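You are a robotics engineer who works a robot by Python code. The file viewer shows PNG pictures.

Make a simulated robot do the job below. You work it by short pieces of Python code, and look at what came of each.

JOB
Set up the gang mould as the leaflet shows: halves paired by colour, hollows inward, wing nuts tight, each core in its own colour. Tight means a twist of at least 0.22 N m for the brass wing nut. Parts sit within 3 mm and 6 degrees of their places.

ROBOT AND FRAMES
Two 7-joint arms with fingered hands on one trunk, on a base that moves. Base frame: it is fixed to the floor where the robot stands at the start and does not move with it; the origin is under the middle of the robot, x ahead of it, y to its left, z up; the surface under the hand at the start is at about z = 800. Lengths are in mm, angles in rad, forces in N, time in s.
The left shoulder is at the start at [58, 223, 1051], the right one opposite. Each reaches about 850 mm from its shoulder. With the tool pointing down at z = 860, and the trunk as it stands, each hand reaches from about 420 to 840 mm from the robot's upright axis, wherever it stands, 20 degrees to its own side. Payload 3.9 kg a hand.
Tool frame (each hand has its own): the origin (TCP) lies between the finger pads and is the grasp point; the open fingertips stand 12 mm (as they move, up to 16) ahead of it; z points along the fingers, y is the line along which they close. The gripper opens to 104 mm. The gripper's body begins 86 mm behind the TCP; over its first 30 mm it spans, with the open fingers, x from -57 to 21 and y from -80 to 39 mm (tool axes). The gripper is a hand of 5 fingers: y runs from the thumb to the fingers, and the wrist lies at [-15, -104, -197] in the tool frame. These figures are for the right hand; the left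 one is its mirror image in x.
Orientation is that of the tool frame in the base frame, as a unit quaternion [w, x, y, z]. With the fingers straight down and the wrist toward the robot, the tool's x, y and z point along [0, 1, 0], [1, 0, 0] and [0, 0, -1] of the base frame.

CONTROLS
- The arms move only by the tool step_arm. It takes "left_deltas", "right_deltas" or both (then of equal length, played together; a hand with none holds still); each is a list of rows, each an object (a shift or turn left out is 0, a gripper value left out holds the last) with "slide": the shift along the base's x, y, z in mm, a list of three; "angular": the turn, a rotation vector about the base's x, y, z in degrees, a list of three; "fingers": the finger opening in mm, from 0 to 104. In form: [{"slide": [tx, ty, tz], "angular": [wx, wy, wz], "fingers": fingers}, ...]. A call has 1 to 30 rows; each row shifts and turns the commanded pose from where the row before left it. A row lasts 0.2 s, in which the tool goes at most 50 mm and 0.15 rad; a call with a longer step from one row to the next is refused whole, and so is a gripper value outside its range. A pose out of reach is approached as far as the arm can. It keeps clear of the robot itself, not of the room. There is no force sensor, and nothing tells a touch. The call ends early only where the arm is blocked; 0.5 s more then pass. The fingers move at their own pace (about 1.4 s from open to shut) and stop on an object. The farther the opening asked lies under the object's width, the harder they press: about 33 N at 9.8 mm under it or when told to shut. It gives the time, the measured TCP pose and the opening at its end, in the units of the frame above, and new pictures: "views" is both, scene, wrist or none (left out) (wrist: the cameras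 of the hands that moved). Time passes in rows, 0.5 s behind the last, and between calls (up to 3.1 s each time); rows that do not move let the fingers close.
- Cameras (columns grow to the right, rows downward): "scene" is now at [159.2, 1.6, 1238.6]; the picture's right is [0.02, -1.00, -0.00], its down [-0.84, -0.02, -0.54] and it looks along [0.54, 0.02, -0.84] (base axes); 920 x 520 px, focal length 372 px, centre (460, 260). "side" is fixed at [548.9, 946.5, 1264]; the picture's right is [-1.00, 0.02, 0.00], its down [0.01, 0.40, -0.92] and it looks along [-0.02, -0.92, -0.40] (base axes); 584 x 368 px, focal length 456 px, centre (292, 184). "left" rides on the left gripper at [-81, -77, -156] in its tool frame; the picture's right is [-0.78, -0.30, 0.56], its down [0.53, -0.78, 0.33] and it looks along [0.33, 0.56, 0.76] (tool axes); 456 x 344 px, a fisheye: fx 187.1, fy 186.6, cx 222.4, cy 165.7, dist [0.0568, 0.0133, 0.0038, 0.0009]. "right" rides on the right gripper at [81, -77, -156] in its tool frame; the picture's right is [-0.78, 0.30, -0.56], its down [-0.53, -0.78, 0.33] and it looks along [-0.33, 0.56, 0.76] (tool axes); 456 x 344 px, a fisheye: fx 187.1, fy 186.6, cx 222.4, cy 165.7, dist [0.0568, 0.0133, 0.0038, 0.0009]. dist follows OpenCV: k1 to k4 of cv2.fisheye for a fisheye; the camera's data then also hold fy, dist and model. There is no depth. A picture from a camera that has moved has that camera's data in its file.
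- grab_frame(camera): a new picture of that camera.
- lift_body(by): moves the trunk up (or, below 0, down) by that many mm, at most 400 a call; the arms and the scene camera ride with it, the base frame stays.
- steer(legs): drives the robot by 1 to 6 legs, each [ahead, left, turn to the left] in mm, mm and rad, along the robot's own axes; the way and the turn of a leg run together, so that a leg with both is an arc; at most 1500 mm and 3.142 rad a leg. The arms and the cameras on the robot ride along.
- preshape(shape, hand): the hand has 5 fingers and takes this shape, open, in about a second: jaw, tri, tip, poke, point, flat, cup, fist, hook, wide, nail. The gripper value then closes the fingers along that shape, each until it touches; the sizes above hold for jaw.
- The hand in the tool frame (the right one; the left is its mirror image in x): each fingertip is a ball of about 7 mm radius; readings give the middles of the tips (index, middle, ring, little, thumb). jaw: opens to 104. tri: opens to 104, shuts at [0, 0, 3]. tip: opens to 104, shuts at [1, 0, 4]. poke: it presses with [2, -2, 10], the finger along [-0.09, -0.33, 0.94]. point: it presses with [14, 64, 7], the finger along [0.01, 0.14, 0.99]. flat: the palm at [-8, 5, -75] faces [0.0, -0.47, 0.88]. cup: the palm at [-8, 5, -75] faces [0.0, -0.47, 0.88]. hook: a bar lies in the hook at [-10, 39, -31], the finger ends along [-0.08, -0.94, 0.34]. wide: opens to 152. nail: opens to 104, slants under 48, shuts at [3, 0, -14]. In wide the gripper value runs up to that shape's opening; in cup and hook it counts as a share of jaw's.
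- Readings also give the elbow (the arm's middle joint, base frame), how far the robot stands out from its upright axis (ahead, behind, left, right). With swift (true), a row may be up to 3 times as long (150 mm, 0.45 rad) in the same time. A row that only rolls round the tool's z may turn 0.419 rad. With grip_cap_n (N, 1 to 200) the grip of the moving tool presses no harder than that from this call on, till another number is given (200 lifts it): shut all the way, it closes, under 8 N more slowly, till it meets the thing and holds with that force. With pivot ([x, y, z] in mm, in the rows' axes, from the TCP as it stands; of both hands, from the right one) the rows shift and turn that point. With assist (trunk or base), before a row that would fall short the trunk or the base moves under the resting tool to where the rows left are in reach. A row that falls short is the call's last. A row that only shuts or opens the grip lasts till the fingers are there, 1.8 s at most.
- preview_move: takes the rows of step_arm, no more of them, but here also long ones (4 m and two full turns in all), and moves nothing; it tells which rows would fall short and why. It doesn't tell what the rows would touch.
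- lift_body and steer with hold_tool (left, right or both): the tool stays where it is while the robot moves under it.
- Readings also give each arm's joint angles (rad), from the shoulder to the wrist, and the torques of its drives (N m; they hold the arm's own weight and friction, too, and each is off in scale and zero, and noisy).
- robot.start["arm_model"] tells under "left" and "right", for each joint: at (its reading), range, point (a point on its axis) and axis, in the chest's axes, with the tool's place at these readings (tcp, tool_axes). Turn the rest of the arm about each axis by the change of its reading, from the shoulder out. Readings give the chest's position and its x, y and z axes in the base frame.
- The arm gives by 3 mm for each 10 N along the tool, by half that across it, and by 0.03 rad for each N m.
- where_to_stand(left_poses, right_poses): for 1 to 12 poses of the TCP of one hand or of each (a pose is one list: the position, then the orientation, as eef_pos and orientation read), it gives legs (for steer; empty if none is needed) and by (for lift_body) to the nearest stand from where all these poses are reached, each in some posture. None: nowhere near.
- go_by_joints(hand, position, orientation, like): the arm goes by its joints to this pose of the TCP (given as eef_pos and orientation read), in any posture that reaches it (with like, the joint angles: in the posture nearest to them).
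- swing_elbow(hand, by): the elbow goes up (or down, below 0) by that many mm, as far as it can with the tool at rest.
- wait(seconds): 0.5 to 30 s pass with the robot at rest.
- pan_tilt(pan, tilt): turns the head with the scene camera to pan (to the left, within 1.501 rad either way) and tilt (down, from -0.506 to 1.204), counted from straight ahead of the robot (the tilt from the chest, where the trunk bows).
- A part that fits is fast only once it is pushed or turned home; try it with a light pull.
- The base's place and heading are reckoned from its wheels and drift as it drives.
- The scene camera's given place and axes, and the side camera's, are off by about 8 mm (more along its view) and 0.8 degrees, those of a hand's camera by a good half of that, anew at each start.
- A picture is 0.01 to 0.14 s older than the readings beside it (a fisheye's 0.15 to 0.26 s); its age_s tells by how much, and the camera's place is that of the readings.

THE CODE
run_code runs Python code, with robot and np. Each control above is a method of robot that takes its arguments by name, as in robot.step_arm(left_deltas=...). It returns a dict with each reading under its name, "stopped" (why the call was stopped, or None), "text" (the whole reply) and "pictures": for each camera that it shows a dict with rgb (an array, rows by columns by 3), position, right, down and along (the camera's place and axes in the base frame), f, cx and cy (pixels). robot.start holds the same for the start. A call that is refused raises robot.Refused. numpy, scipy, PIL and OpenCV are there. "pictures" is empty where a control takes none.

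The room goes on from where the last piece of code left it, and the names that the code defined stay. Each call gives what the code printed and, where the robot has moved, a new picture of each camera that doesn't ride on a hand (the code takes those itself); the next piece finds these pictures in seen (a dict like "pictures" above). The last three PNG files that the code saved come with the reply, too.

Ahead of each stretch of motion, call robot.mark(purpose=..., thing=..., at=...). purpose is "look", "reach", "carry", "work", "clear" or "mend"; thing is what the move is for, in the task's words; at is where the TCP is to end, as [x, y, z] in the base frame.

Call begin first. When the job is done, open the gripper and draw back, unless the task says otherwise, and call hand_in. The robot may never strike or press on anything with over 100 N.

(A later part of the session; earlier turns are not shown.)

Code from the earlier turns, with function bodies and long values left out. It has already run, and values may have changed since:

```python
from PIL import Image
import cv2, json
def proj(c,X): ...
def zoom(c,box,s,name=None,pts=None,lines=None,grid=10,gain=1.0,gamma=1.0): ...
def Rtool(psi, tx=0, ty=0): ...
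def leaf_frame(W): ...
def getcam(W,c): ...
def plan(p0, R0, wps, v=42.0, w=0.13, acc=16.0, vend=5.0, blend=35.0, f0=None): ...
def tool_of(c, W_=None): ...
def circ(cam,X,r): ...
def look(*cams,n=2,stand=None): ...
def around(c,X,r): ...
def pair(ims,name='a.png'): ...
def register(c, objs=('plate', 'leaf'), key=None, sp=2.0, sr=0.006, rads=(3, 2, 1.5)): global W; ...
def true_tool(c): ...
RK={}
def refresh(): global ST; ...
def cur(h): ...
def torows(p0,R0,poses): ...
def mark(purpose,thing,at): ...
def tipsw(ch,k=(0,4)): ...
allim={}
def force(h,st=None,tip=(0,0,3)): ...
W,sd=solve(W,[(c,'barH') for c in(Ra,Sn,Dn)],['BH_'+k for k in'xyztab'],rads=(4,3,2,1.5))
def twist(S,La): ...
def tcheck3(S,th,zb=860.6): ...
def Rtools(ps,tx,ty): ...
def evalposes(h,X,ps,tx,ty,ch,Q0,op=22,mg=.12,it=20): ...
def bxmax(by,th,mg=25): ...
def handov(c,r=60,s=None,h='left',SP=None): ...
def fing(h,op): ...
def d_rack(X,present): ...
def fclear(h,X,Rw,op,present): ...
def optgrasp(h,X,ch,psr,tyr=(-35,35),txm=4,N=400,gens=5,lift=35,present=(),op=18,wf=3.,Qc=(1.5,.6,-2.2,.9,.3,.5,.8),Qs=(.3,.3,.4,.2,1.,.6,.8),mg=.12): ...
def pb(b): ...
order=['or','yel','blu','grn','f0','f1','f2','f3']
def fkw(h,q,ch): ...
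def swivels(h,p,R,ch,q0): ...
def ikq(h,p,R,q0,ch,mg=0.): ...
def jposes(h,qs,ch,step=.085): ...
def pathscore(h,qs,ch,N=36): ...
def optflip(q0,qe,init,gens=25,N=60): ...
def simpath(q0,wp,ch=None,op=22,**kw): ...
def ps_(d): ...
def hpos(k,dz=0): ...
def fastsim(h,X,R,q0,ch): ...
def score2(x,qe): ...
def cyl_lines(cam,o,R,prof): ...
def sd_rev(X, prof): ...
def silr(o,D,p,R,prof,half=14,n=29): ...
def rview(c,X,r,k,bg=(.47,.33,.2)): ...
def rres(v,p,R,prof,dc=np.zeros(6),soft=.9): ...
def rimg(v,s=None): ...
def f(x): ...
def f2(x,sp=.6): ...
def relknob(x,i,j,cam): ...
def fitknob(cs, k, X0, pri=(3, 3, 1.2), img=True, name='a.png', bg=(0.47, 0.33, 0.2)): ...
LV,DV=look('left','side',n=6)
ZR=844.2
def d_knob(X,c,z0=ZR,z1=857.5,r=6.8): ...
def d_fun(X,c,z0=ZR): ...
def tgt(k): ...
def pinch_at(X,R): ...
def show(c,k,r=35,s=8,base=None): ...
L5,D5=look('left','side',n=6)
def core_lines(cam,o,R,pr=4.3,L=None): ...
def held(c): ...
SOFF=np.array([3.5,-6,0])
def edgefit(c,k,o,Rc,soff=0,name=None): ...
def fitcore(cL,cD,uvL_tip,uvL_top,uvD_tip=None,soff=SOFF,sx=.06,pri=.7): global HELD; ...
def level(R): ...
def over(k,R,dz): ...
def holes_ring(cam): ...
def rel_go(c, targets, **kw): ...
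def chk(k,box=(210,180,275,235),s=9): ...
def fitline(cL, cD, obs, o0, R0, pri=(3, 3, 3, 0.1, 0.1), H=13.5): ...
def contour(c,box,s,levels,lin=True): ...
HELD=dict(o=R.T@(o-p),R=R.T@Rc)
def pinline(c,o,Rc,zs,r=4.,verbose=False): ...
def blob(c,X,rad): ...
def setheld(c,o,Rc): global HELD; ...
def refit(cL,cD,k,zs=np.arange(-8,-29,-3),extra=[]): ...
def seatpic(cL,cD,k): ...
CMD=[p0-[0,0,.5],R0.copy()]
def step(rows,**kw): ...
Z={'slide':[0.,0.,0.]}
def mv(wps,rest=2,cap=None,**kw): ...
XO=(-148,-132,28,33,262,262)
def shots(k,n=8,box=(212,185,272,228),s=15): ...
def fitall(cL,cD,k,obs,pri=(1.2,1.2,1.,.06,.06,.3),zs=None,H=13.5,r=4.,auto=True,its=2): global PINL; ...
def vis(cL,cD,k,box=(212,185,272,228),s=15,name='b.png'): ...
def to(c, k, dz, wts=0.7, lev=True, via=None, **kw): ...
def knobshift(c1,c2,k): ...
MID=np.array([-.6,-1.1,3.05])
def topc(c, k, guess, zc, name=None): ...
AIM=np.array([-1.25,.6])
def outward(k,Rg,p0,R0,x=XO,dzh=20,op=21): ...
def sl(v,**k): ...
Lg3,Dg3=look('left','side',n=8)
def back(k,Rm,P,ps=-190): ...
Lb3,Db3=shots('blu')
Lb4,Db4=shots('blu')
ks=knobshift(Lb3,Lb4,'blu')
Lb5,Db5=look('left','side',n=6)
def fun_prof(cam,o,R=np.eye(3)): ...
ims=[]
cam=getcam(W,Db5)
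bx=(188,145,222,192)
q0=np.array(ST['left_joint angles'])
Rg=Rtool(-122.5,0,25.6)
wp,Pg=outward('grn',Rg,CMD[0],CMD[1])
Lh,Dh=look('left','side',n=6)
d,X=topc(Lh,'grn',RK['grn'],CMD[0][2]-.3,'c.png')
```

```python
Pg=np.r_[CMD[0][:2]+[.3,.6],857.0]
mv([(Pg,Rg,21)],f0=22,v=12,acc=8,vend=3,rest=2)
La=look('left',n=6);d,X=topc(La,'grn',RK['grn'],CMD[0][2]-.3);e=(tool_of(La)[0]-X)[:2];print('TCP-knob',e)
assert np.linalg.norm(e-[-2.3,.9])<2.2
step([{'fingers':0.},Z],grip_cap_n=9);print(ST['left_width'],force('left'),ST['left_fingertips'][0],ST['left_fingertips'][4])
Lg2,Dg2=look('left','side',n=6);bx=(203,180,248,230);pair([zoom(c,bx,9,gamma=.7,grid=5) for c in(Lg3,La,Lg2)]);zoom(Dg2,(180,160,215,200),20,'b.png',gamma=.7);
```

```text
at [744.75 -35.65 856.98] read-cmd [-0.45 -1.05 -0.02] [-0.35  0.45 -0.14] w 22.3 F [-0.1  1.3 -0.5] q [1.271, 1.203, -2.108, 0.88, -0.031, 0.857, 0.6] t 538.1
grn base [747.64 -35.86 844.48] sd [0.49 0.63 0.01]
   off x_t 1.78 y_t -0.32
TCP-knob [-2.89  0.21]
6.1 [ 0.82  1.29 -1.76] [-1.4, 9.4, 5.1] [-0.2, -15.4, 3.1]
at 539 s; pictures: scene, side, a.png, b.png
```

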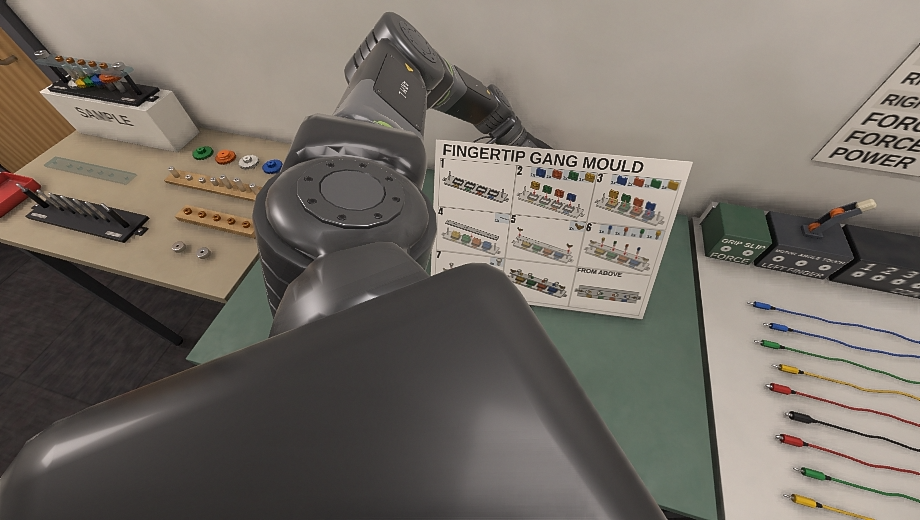

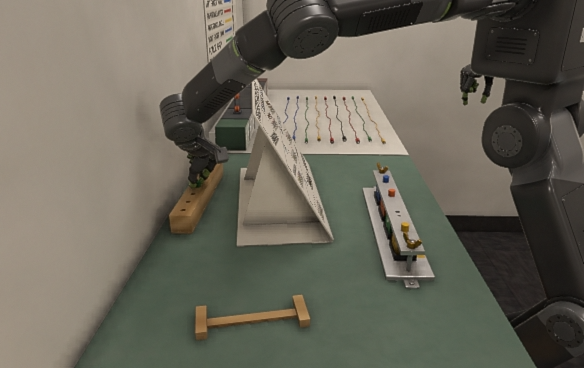

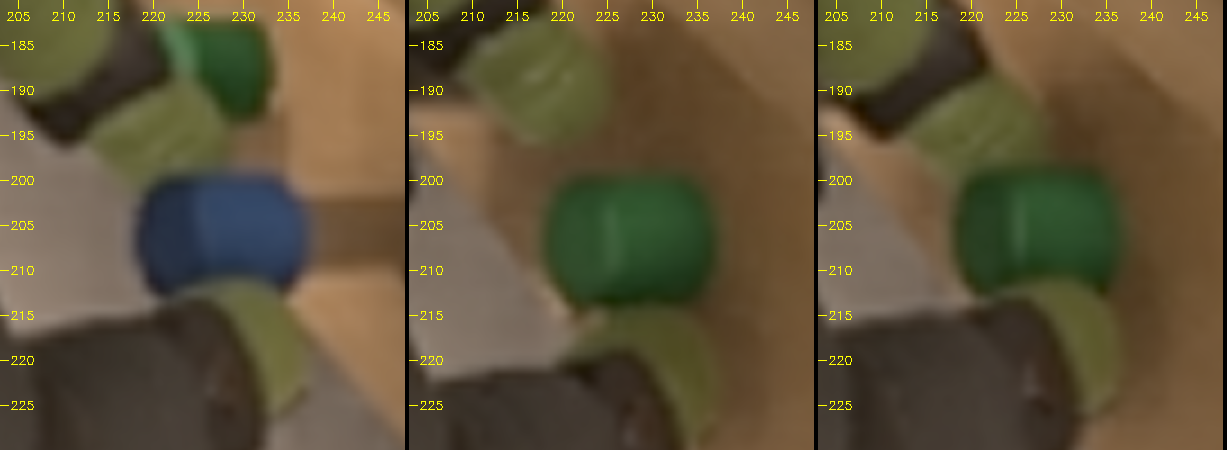

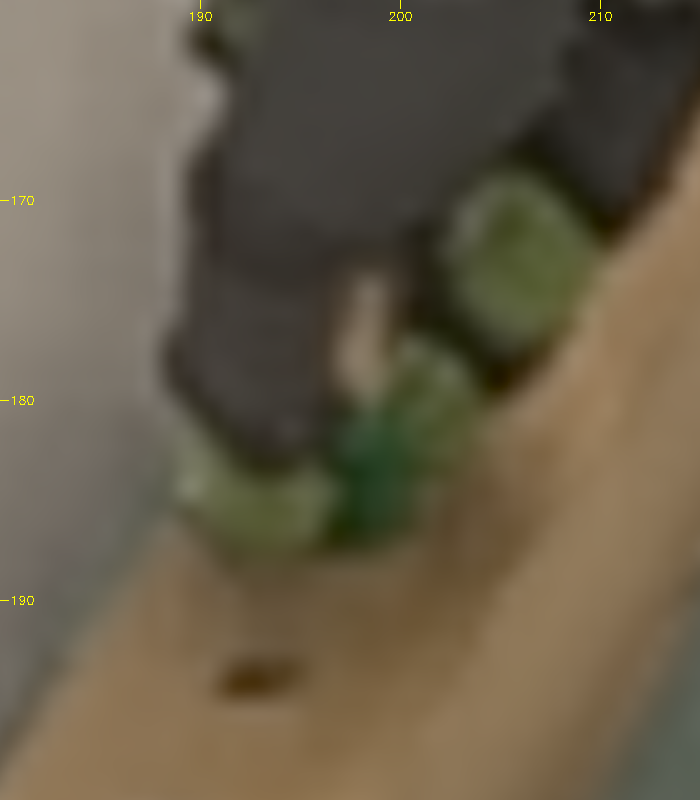

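```python
PINL=27.;HB=dict(HELD)
q0=np.array(ST['left_joint angles'])
Rm=level(Rtool(-190,0,26));Pm=over('grn',Rm,40);p=CMD[0]
wp=[(np.r_[p[:2],912],CMD[1]),(np.r_[p[0]-1,p[1]+45,921],CMD[1])]+back('grn',Rm,Pm,-190)[2:]
d=simpath(q0,wp,op=10);print(ps_(d));assert d['arm']>17 and d['leaf']>25 and d['wall']>18 and d['mg'].min()>.15
mark('carry','green core',over('grn',Rm,0));OFFS=[]
ps=plan(p+[0,0,10],CMD[1],wp,v=40,blend=20);rows=[sl((0,0,3)),sl((0,0,7))]+torows(p+[0,0,10],CMD[1],ps)+[Z,Z];print([np.round(r['slide']) for r in rows[:7]])
step(rows);print(cur('left')[0]-CMD[0],ST['left_joint angles'])
Ln,Dn_=shots('grn')
```

```text
n 25 err 0.0 arm 31 leaf 51 wall 22 self 178 margin 0.29(j4) q [ 1.17  2.01 -2.1   2.23 -1.08  1.03  0.33]
[array([0., 0., 3.]), array([0., 0., 7.]), array([ 0.,  0., 17.]), array([-0.,  7., 26.]), array([-1., 35., 10.]), array([-3., 39.,  1.]), array([-3., 39.,  0.])]
[-0.44 -0.34 -1.61] [1.105, 1.984, -2.068, 2.218, -1.04, 0.995, 0.305]
L493/bar:191:0.11
L493 shift [ 0.26 -0.26  0.66] rot [-0.13 -0.   -0.05]
model base-hole [-0.37 -0.75 39.31] axis [0.01 0.   1.  ] w 7.4 F [1.63 0.55 0.94] true-cmd [-0.28 -0.73 -0.67]
at 546 s; pictures: scene, side, a.png, b.png
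```

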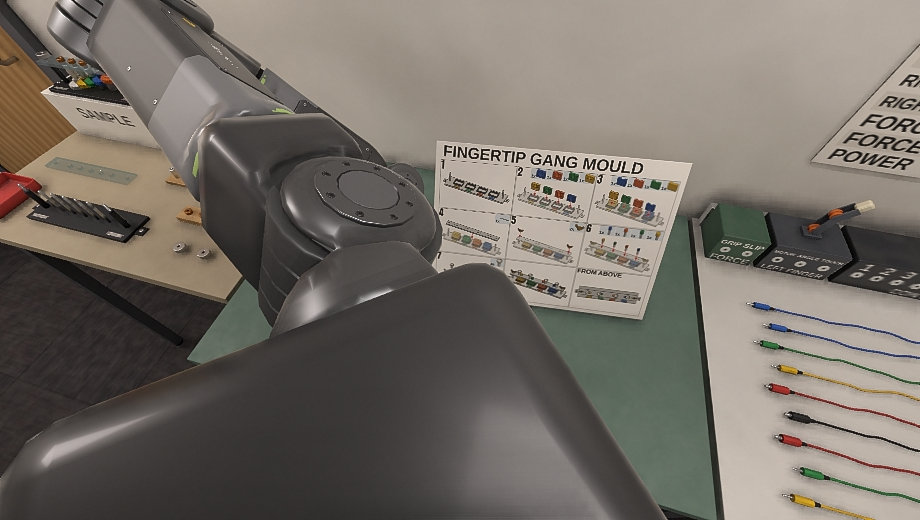

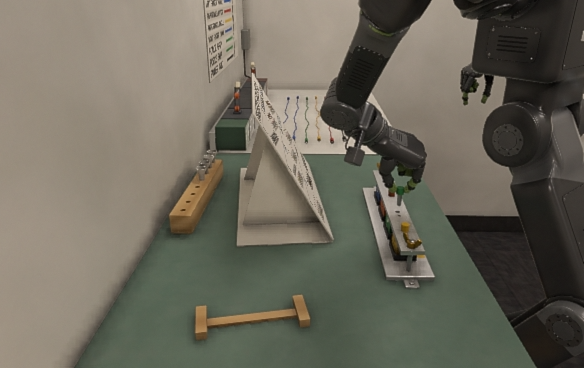

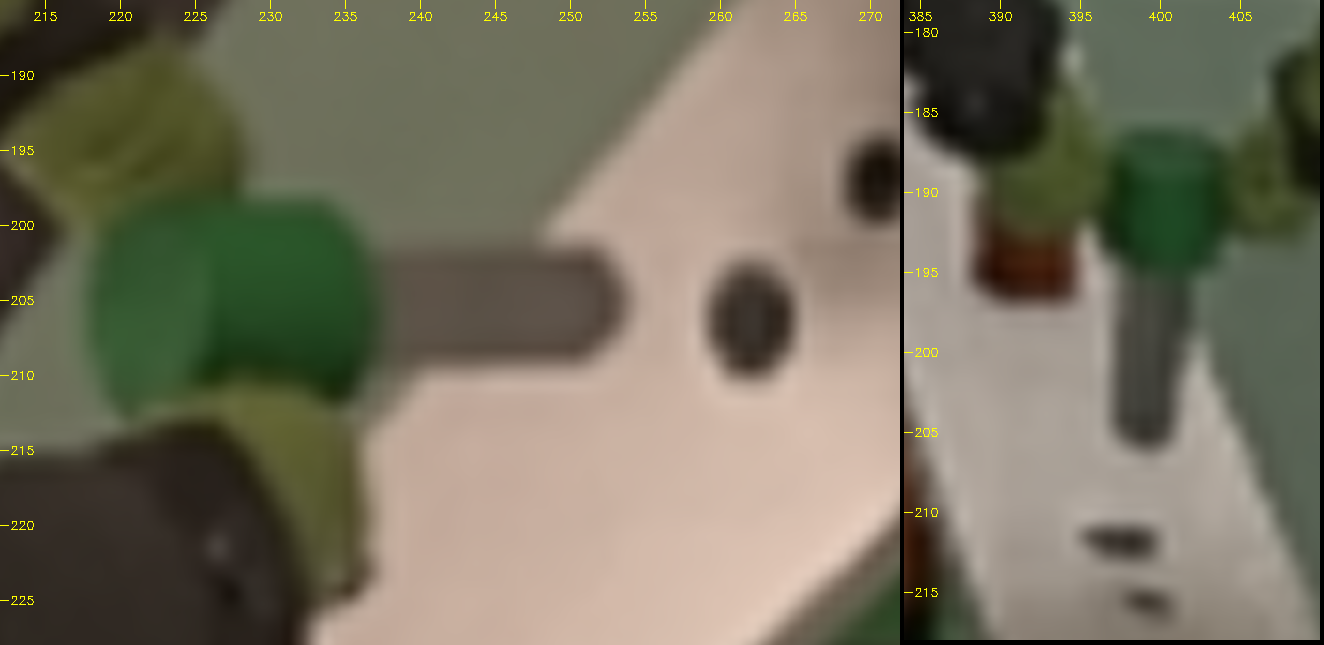

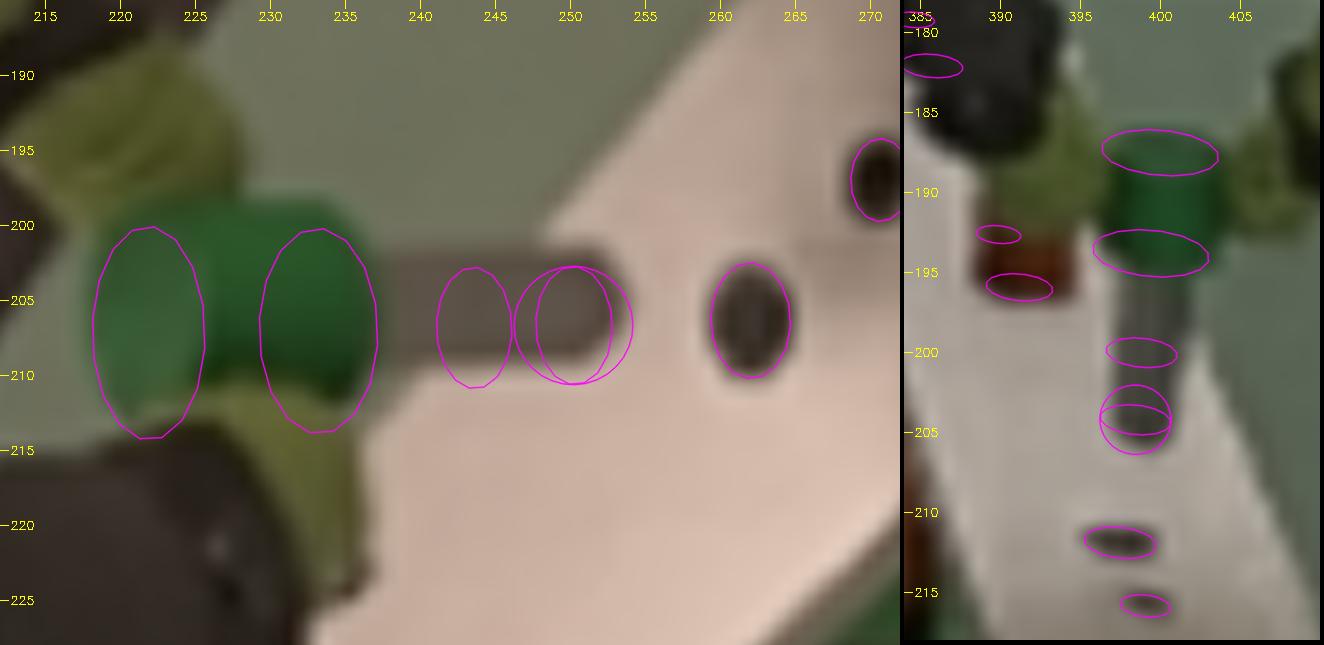

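```python
PINL=26.3
o,Rc=fitall(Ln,Dn_,'grn',[('L','top',(221.9,205.8),.4),('L','base',(233.0,205.4),.5),('L','end',(253.7,205.2),.3),('D','top',(400.4,187.5),.5),('D','end',(399.1,206.1),.3),('D','line',(399.2,203),.3),('L','line',(249,205.3),.3)],pri=(1.5,1.5,1.2,.05,.05,3))
print((tipsw(Ln)-o)@Rc)
mark('work','green core',over('grn',CMD[1],0))
to(Ln,'grn',PINL+1.0,v=8,w=.04,acc=6,vend=2.5,rest=2)
Ln2,Dn2=shots('grn');o,Rc=fitall(Ln2,Dn2,'grn',[],pri=(.6,.6,.4,.02,.02,.1))
```

```text
n 23 rms 0.34 dx [-0.46  1.34  0.4 ] [0.36 0.01] sd [0.46 0.62 0.55] [1.53 1.13] L 26.0
base [-0.83  0.63 39.71] axis [ 0.01 -0.    1.  ] tip [-1.06  0.73 13.71]
[[ -4.26 -10.65   5.47]
 [  7.97  10.66   6.38]]
move [  0.74  -0.59 -12.72] [-0.23 -0.51  0.  ]
at [319.5  131.89 897.56] read-cmd [-0.06 -0.14 -0.93] [ 0.29  0.35 -0.29] w 7.4 F [2.4 1.4 2.7] q [1.101, 1.948, -2.096, 2.197, -1.051, 0.956, 0.293] t 546.8
L495/bar:172:0.12
L495 shift [0.19 0.33 0.37] rot [-0.12 -0.   -0.06]
model base-hole [ 0.32  0.87 27.36] axis [-0.   -0.01  1.  ] w 7.4 F [2.42 1.36 2.72] true-cmd [-0.    0.1  -0.32]
n 16 rms 0.17 dx [-0.12 -0.2  -0.  ] [-0.13  0.33] sd [0.35 0.42 0.4 ] [0.94 0.84] L 26.0
base [ 0.15  0.65 27.36] axis [ 0. -0.  1.] tip [0.07 0.74 1.36]
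at 547 s; pictures: scene, side, a.png, b.png
```

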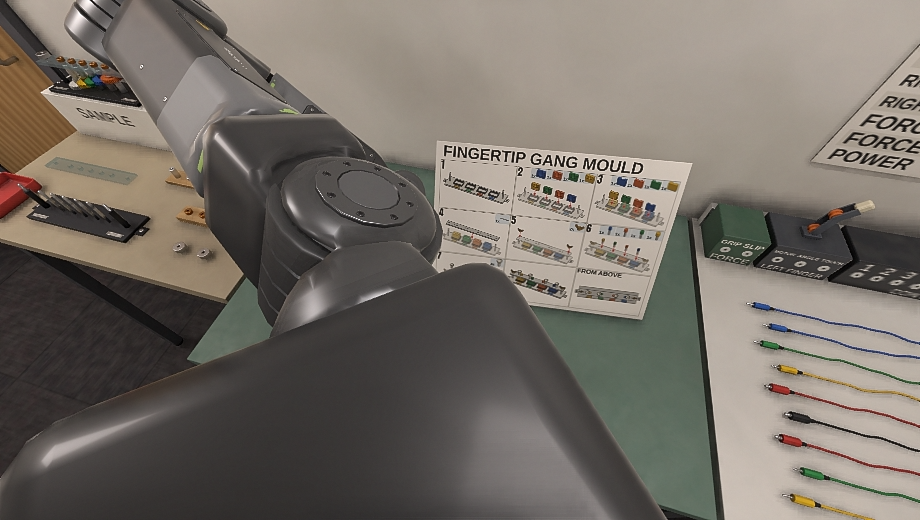

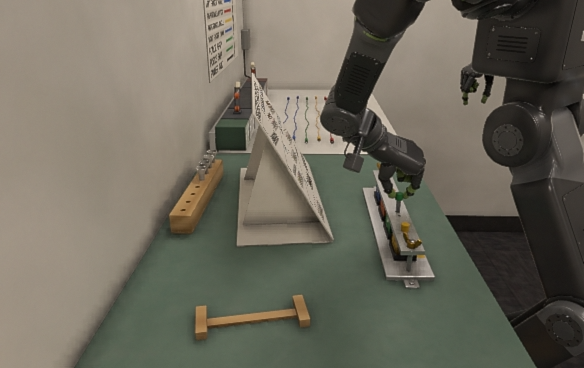

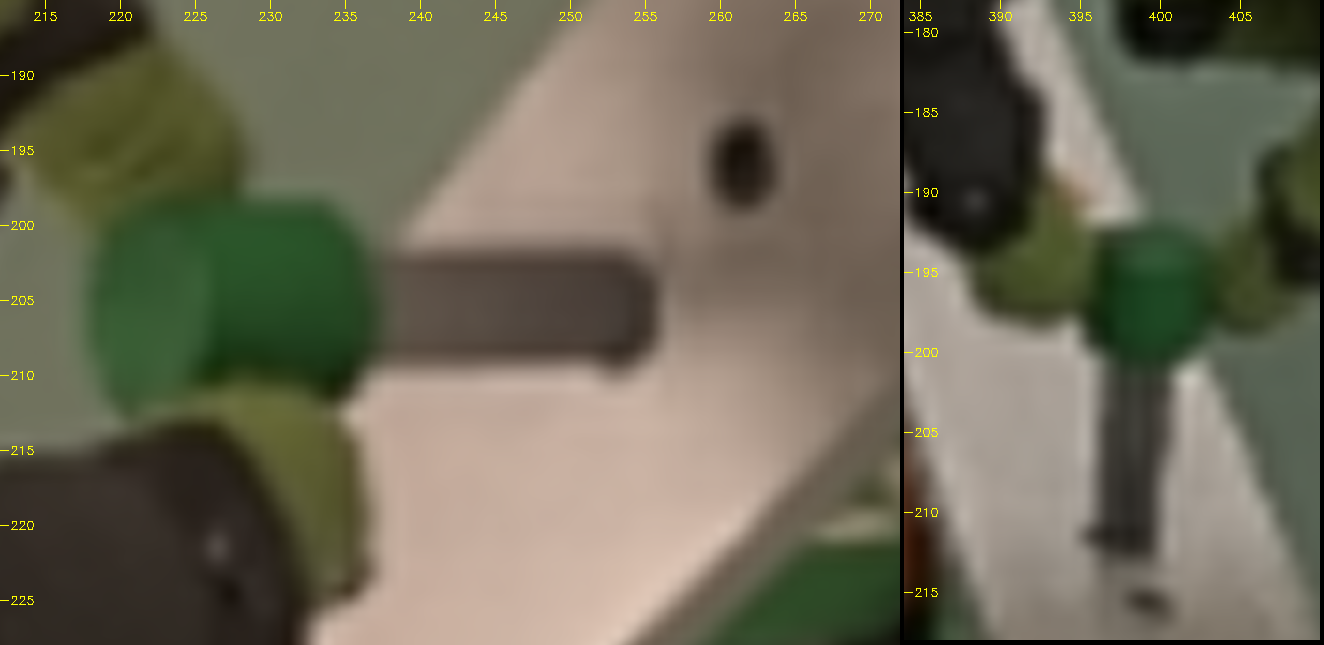

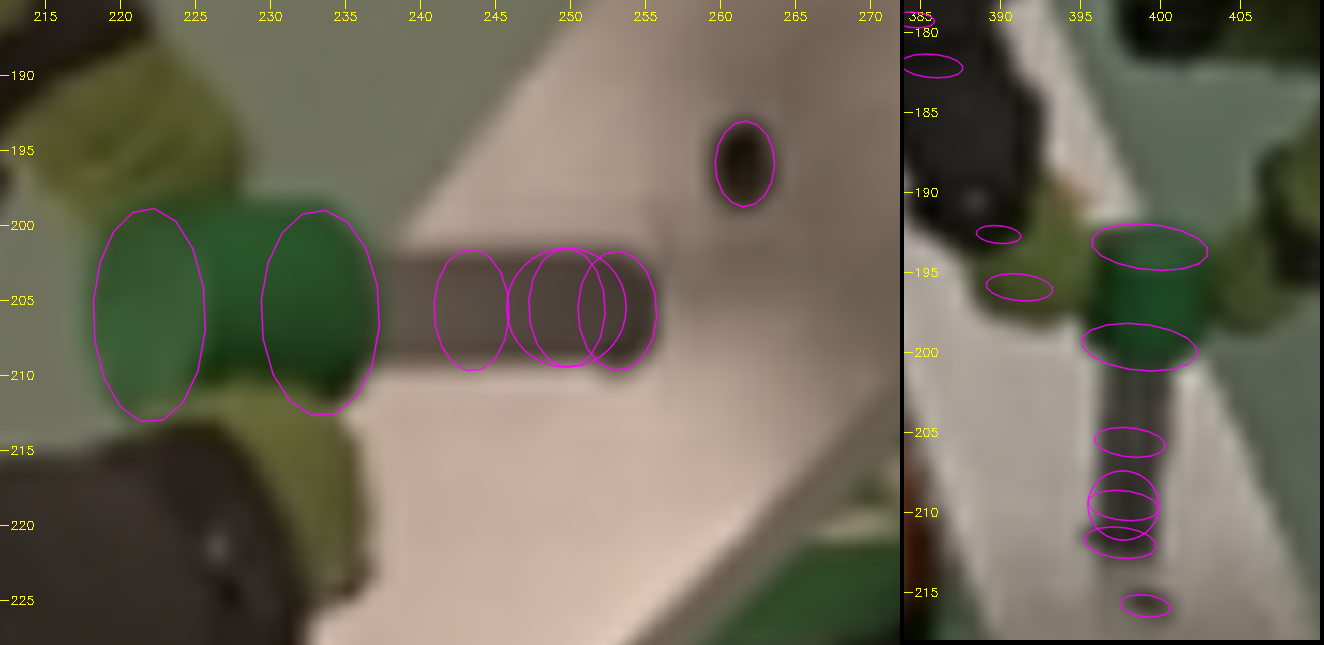

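```python
step([sl((0,-.4,-1.5)),sl((0,0,-2)),sl((0,0,-2.7)),Z,Z])
Ln3,Dn3=shots('grn');ks=knobshift(Ln2,Ln3,'grn');print(ks)
assert np.abs(ks).max()<.6 and ST['left_width']>6.4
to(Ln3,'grn',1.5,wts=.6,lev=False,v=8,acc=4,vend=2.5,rest=1)
mark('clear','green core',CMD[0])
step([{'fingers':24.},Z])
Ln5,Dn5=look('left','side',n=6);register(Ln5,objs=('bar',),sp=1.5,sr=.004);seatpic(Ln5,Dn5,'grn');print(ST['left_width'],force('left'))
```

```text
L497/bar:167:0.11
L497 shift [ 1.21 -0.19  0.62] rot [-0.15 -0.05  0.02]
model base-hole [ 0.86 -0.48 20.46] axis [ 0. -0.  1.] w 7.4 F [2.64 1.02 2.69] true-cmd [ 0.71 -0.63 -1.01]
[ 0.03 -0.03]
move [ -0.46   0.52 -19.1 ] [0. 0. 0.]
at [318.89 131.66 870.89] read-cmd [-0.21 -0.49 -2.3 ] [ 0.25  0.37 -0.37] w 7.5 F [2.2 0.8 2.1] q [1.096, 1.862, -2.168, 2.138, -1.026, 0.873, 0.248] t 549.0
L499/bar:125:0.12
L499 shift [ 0.78 -0.44  0.96] rot [-0.12 -0.01  0.01]
24.0 [1.97 0.83 1.89]
at 551 s; pictures: scene, side, a.png, b.png
```

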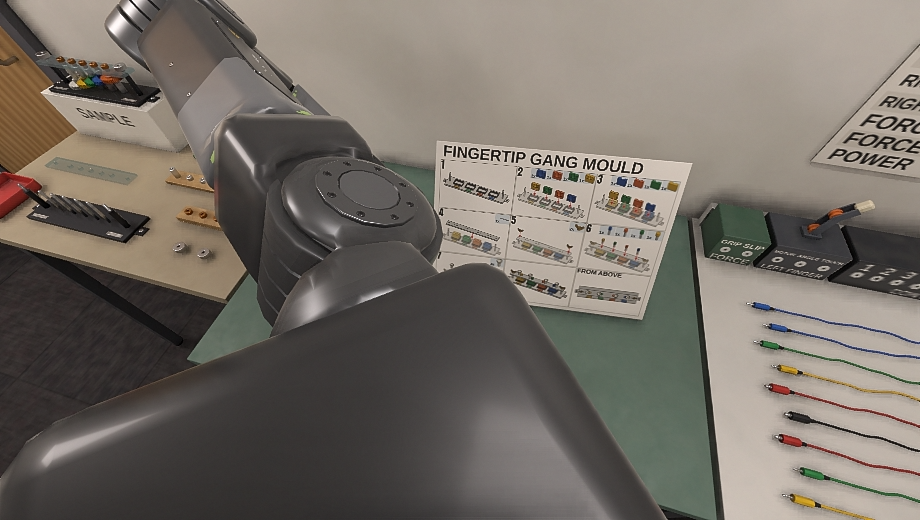

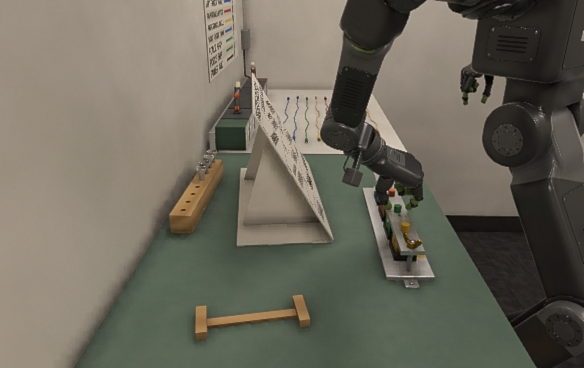

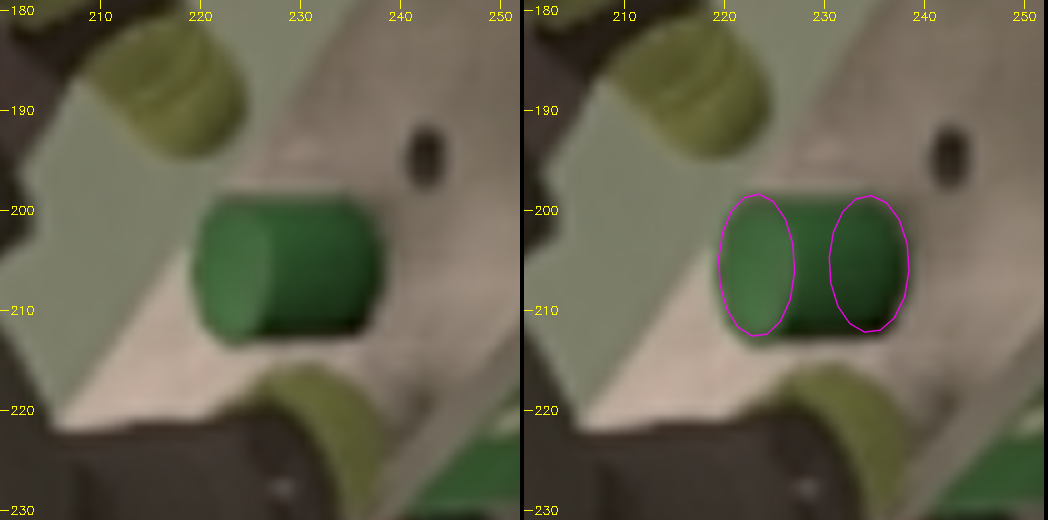

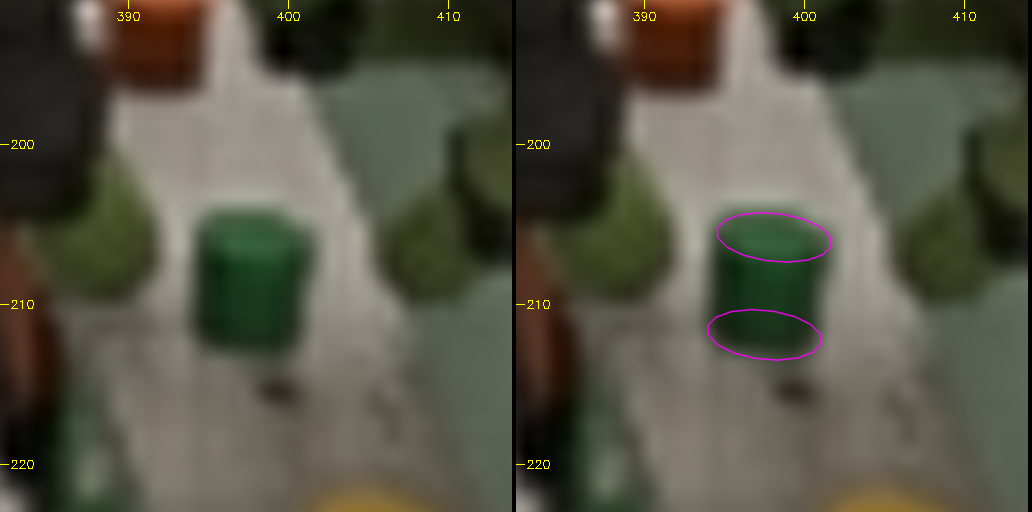

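```python
print(type(allim),len(allim))
items=allim.items() if isinstance(allim,dict) else [(c['id'],c) for c in allim]
best=[];p_,R_=leaf_frame(W)
P7=p_+R_@[0,140,45];print(P7)
for n,c in items:
    if c['name'] in('left','right'):
        cam=getcam(W,c)
        for nm,X in(('fun',RK['f0']-[0,0,12]),('leaf7',P7)):
            u=proj(cam,X)[0];d=np.linalg.norm(cam['position']-X)
            if 20<u[0]<436 and 20<u[1]<324 and ((X-cam['position'])@cam['along'])>0:best.append((nm,round(d),n,u.round()))
for nm in('fun','leaf7'):print(sorted([b for b in best if b[0]==nm],key=lambda b:b[1])[:10])
```

```text
<class 'dict'> 47
[477.22  81.98 850.75]
[('fun', 294, 'R70', array([140.,  62.])), ('fun', 310, 'R69', array([143.,  78.])), ('fun', 325, 'L416', array([173., 148.])), ('fun', 328, 'L412', array([189., 147.])), ('fun', 341, 'R32', array([35., 80.])), ('fun', 341, 'L417', array([196., 151.])), ('fun', 351, 'R30', array([40., 99.])), ('fun', 473, 'L0', array([347.,  73.])), ('fun', 488, 'L180', array([145.,  59.])), ('fun', 494, 'R139', array([319., 113.]))]
[('leaf7', 216, 'R139', array([243., 144.])), ('leaf7', 253, 'L180', array([262.,  28.])), ('leaf7', 269, 'R26', array([317., 276.])), ('leaf7', 272, 'L83', array([ 94., 217.])), ('leaf7', 281, 'R34', array([329., 219.])), ('leaf7', 287, 'L81', array([ 99., 222.])), ('leaf7', 329, 'R44', array([321., 177.])), ('leaf7', 351, 'L0', array([367., 224.])), ('leaf7', 376, 'L253', array([139., 183.])), ('leaf7', 385, 'L186', array([170., 124.]))]
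at 551 s; pictures: none, as the robot has not moved
```

```python
def rectify(c,y0,y1,z0,z1,s=4):
    cam=getcam(W,c);ys,zs=np.meshgrid(np.arange(y0,y1,-1/s),np.arange(z1,z0,-1/s));X=p_+np.stack([0*ys,ys,zs],-1).reshape(-1,3)@R_.T;U=proj(cam,X).reshape(ys.shape+(2,)).astype(np.float32)-.5
    return np.clip(cv2.remap(c['flt'].astype(np.float32),U[...,0],U[...,1],cv2.INTER_CUBIC),0,255).astype(np.uint8)
sc=[c for n,c in allim.items() if c['name']=='scene'];print([(c['id'],round(np.linalg.norm(getcam(W,c)['position']-P7))) for c in sc])
Image.fromarray(np.vstack([rectify(allim['R139'],211,-211,0,105,3),rectify(Ln5,211,-211,0,105,3),rectify(sc[0],211,-211,0,105,3)])).save('a.png')
Dn6=look('side',n=16);zoom(Dn6,(190,145,222,192),20,'b.png',gamma=1.2,grid=5)
pair([zoom(LV,(168,120,212,162),13,gamma=.9,grid=5),zoom(allim['R70'],around(allim['R70'],RK['f1']-[0,0,12],32),9,gamma=.9,grid=5)],'c.png')
```

```text
[('S0', 514), ('S1', 714), ('S2', 714), ('S127', 658), ('S14', 711), ('S66', 716), ('S12', 711), ('S67', 657), ('S78', 659)]
at 551 s; pictures: a.png, b.png, c.png
```

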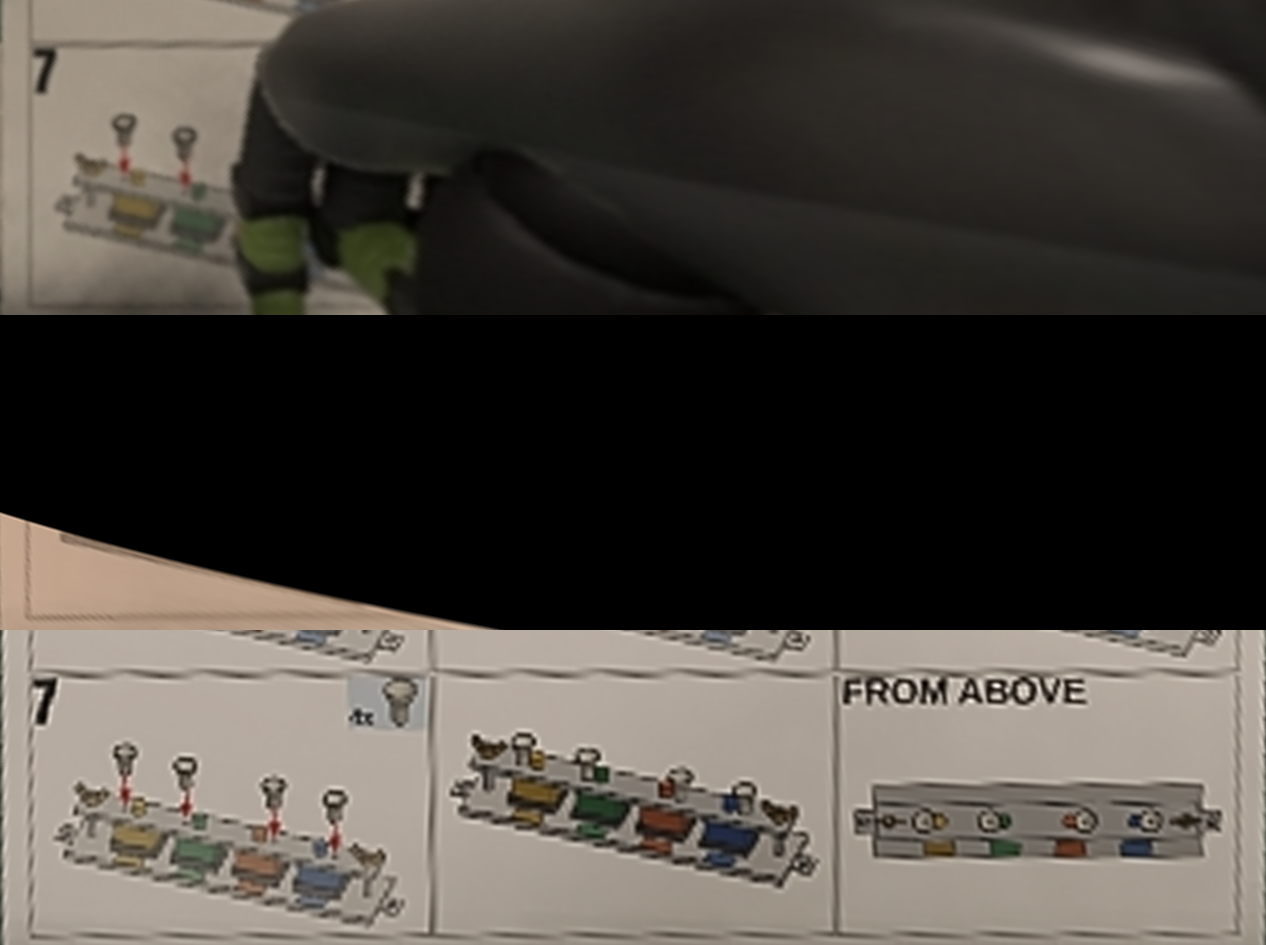

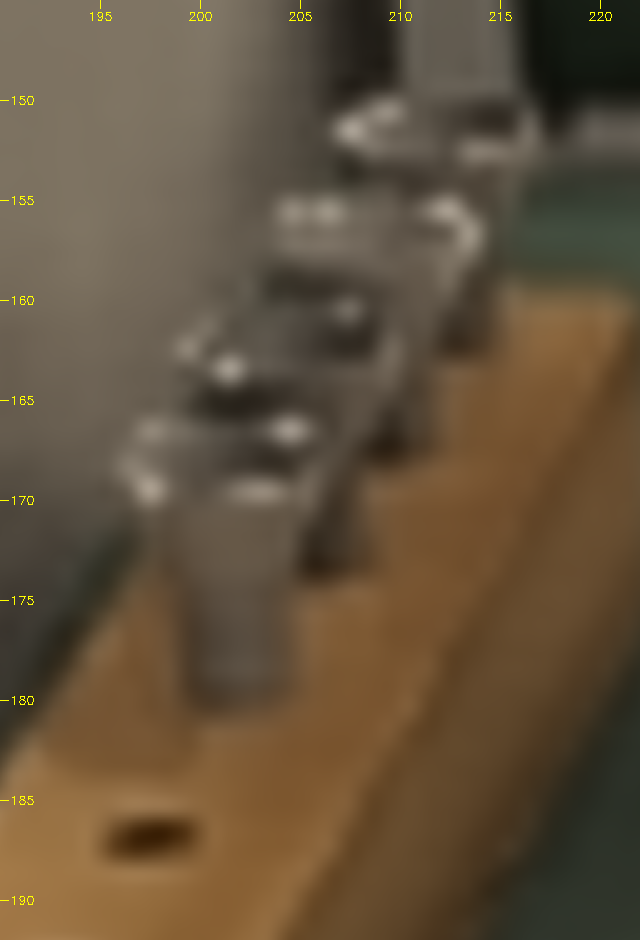

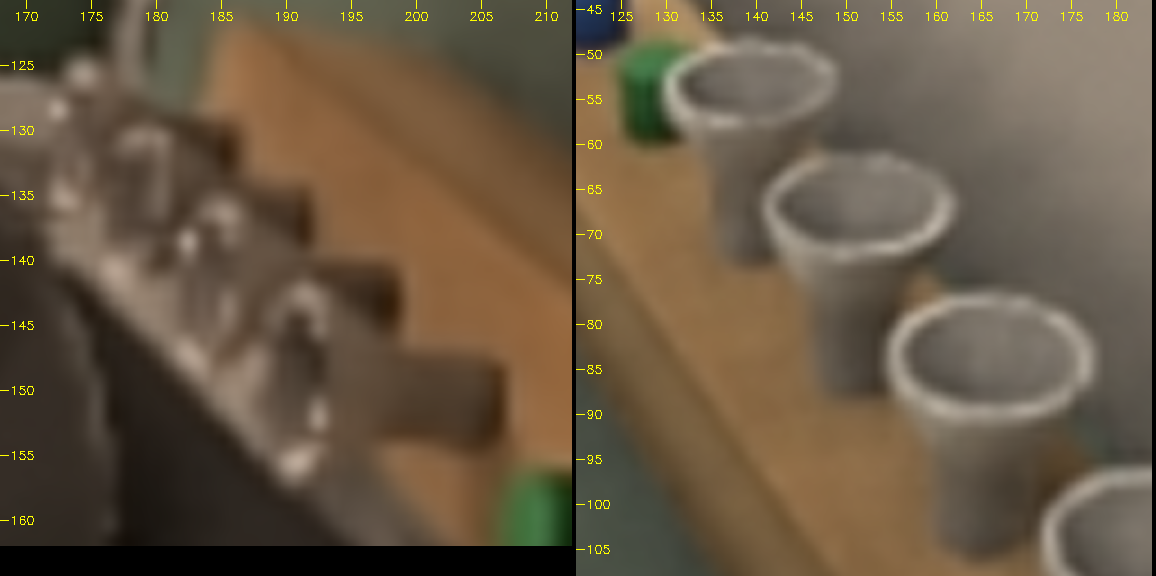

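```python
def d_fun(X,c,z0=ZR):
    rr=np.hypot(X[...,0]-c[0],X[...,1]-c[1]);z=X[...,2]-z0;P=np.array([(7,0),(7,17),(12.7,30),(12.7,31.8),(0,31.8)]);Q=np.stack([rr,z],-1);d=1e9
    for a,b in zip(P[:-1],P[1:]):
        t=np.clip((Q-a)@(b-a)/((b-a)@(b-a)),0,1);d=np.minimum(d,np.linalg.norm(Q-a-t[...,None]*(b-a),axis=-1))
    return np.where((rr<np.interp(z,[0,17,30,31.8],[7,7,12.7,12.7]))&(z<31.8),-d,d)
def fing(h,op):
    a=op/2;s=[((0,a+6.7,4),7),((1,a+10,-4),7),((2,a+14,-10),7.5),((3,a+17,-17),8.5),((4,a+19,-25),9),((5,a+19,-35),9.5),((0,-a-7.8,2.8),7),((0,-a-9.5,-5),8),((0,-a-12,-13),9),((0,-a-14,-25),10.5),
       ((-11,30,-38),9.5),((-11,14,-40),9),((-28,27,-45),9.5),((-27,10,-48),9),((-43,20,-53),9)]
    C=np.array([k for k,b in s],float);r=np.array([b for k,b in s],float)
    if h=='left':C[:,0]*=-1
    return C,r
def FG(k,R): return np.r_[RK[k][:2]-(R@MID)[:2]+FA,ZR+25.5-(R@MID)[2]]
FA=np.array([0,0.])
for k in order[4:]:RK[k][:2]+=[.6,0]
def fcl(k,R,op,others):
    P=FG(k,R);return [min(fclear('left',P+[0,0,dz]+R@[0,0,2.5],R[None],op,o)[0] for dz in(0,3,6,10,15)).round(1) for o in([k],others)]
q0=np.array(ST['left_joint angles'])
for ps,ty in((-122.5,25.6),(-125,27),(-128,29),(-131,31)):
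    R_=Rtool(ps,0,ty);wp,Pg=outward('f0',R_,CMD[0],CMD[1],op=30);print(ps,ty,[fcl('f0',R_,op,['f1']) for op in(28,30,32)],ps_(simpath(q0,wp+[(Pg,R_)],op=30)))
```

```text
-122.5 25.6 [[np.float64(1.0), np.float64(3.7)], [np.float64(2.0), np.float64(3.1)], [np.float64(3.0), np.float64(2.6)]] n 27 err 0.0 arm 27 leaf 42 wall 22 self 176 margin 0.21(j3) q [ 1.37  1.15 -2.16  0.92 -0.09  0.79  0.7 ]
-125 27 [[np.float64(1.0), np.float64(4.5)], [np.float64(2.0), np.float64(3.9)], [np.float64(3.0), np.float64(3.4)]] n 27 err 0.0 arm 27 leaf 48 wall 20 self 176 margin 0.20(j3) q [ 1.37  1.14 -2.19  0.91 -0.04  0.81  0.62]
-128 29 [[np.float64(1.0), np.float64(5.4)], [np.float64(2.0), np.float64(4.9)], [np.float64(3.0), np.float64(4.5)]] n 26 err 0.0 arm 27 leaf 52 wall 19 self 176 margin 0.20(j3) q [ 1.37  1.13 -2.22  0.89  0.02  0.85  0.53]
-131 31 [[np.float64(1.0), np.float64(6.4)], [np.float64(2.0), np.float64(6.0)], [np.float64(3.0), np.float64(5.6)]] n 26 err 0.0 arm 26 leaf 55 wall 17 self 176 margin 0.19(j3) q [ 1.38  1.12 -2.26  0.86  0.09  0.89  0.43]
at 551 s; pictures: none, as the robot has not moved
```

```python
def appr(R,s=.9):
    ex=R[:,0]*[1,1,0];ex/=np.linalg.norm(ex);a=-ex+[0,0,s];return a/np.linalg.norm(a)
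def fcl(k,R,op,others,s=.9):
    P=FG(k,R);return [[float(fclear('left',P+appr(R,s)*t+R@[0,0,2.5],R[None],op,o)[0].round(1)) for t in(0,3,6,10,15)] for o in([k],others)]
for ps,ty in((-122.5,25.6),(-126,28),(-128,29)):
    for op in(28,30):print(ps,ty,op,fcl('f0',Rtool(ps,0,ty),op,['f1']))
def outward(k,Rg,p0,R0,x=XO,op=29,hov=22):
    Pg=FG(k,Rg);zt=918
    wp=[(p0+[0,0,30],R0,op),(p0+[22,14,56],R0,op),((500,x[4],942),Rtool(x[0],0,x[2]),op),((680,x[5],928),Rtool(x[1],0,x[3]),op),((735,135,zt),Rg,op),(np.r_[Pg[0]-8,Pg[1]+62,zt-6],Rg,op),(Pg+appr(Rg)*hov,Rg,op)]
    return wp,Pg
Rg=Rtool(-126,0,28)
for k in order[4:]:
    wp,Pg=outward(k,Rg,CMD[0],CMD[1]);print(k,Pg,ps_(simpath(q0,wp+[(Pg,Rg)],op=30)))
```

```text
-122.5 25.6 28 [[1.9, 1.3, 1.4, 2.2, 4.4], [4.9, 5.9, 7.4, 10.0, 13.5]]
-122.5 25.6 30 [[2.9, 2.3, 2.4, 3.1, 5.3], [4.3, 5.4, 6.9, 9.5, 13.1]]
-126 28 28 [[1.9, 1.3, 1.4, 2.2, 4.4], [5.8, 7.0, 8.7, 11.3, 14.9]]
-126 28 30 [[2.9, 2.3, 2.4, 3.1, 5.3], [5.3, 6.5, 8.2, 10.9, 14.6]]
-128 29 28 [[1.9, 1.3, 1.4, 2.2, 4.4], [6.4, 7.7, 9.4, 12.1, 15.8]]
-128 29 30 [[2.8, 2.3, 2.4, 3.2, 5.3], [5.9, 7.2, 9.0, 11.7, 15.4]]
f0 [742.31 -78.65 872.67] n 26 err 0.0 arm 28 leaf 42 wall 21 self 176 margin 0.19(j3) q [ 1.41  1.13 -2.27  0.91  0.05  0.82  0.55]
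f1 [ 739.42 -119.54  872.67] n 27 err 0.0 arm 21 leaf 45 wall 21 self 176 margin 0.19(j3) q [ 1.4   1.06 -2.25  0.89  0.03  0.78  0.61]
f2 [ 736.52 -160.44  872.67] n 28 err 0.0 arm 18 leaf 45 wall 22 self 171 margin 0.19(j3) q [ 1.4   0.97 -2.23  0.85  0.02  0.75  0.67]
f3 [ 733.63 -201.34  872.67] n 29 err 0.0 arm 16 leaf 40 wall 22 self 163 margin 0.19(j3) q [ 1.38  0.88 -2.22  0.77  0.01  0.74  0.72]
at 551 s; pictures: none, as the robot has not moved
```

```python
wp,Pg=outward('f0',Rg,CMD[0],CMD[1],op=32,hov=24);d=simpath(q0,wp+[(Pg,Rg)],op=32);print(ps_(d))
assert d['arm']>17 and d['leaf']>25 and d['wall']>18
mark('reach','funnel',Pg)
mv(wp,f0=24,v=42,vend=8,rest=2)
FP=[(0,7),(17,7),(31,12)]
def fun_lines(cam,o,R,sp=True): return cyl_lines(cam,o,R,FP+([(-PINL,2.6)] if sp else []))
def showf(c,k,o=None,r=28,s=10):
    cam=getcam(W,c);p,R=true_tool(c);T=np.array(c['st']['left_fingertips'])[[0,4]]@R.T+p;o=RK[k]*[1,1,0]+[0,0,ZR] if o is None else o
    bx=around(c,o+[0,0,18],r);return [zoom(c,bx,s,gamma=.8,grid=5),zoom(c,bx,s,lines=fun_lines(cam,o,np.eye(3),False)+[circ(cam,t,7) for t in T],gamma=.8,grid=5)]
Lh,Dh=look('left','side',n=10);pair(showf(Lh,'f0'));zoom(Dh,(180,140,230,195),14,'b.png',grid=5);
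```

```text
n 26 err 0.0 arm 28 leaf 41 wall 21 self 176 margin 0.19(j3) q [ 1.41  1.13 -2.27  0.91  0.05  0.82  0.55]
at [727.77 -70.69 887.99] read-cmd [-0.1  -2.53 -0.74] [-0.04  0.57 -0.36] w 32.6 F [0.5 1.4 0.4] q [1.382, 1.253, -2.087, 1.056, -0.194, 0.782, 0.684] t 556.9
at 557 s; pictures: scene, side, a.png, b.png
```

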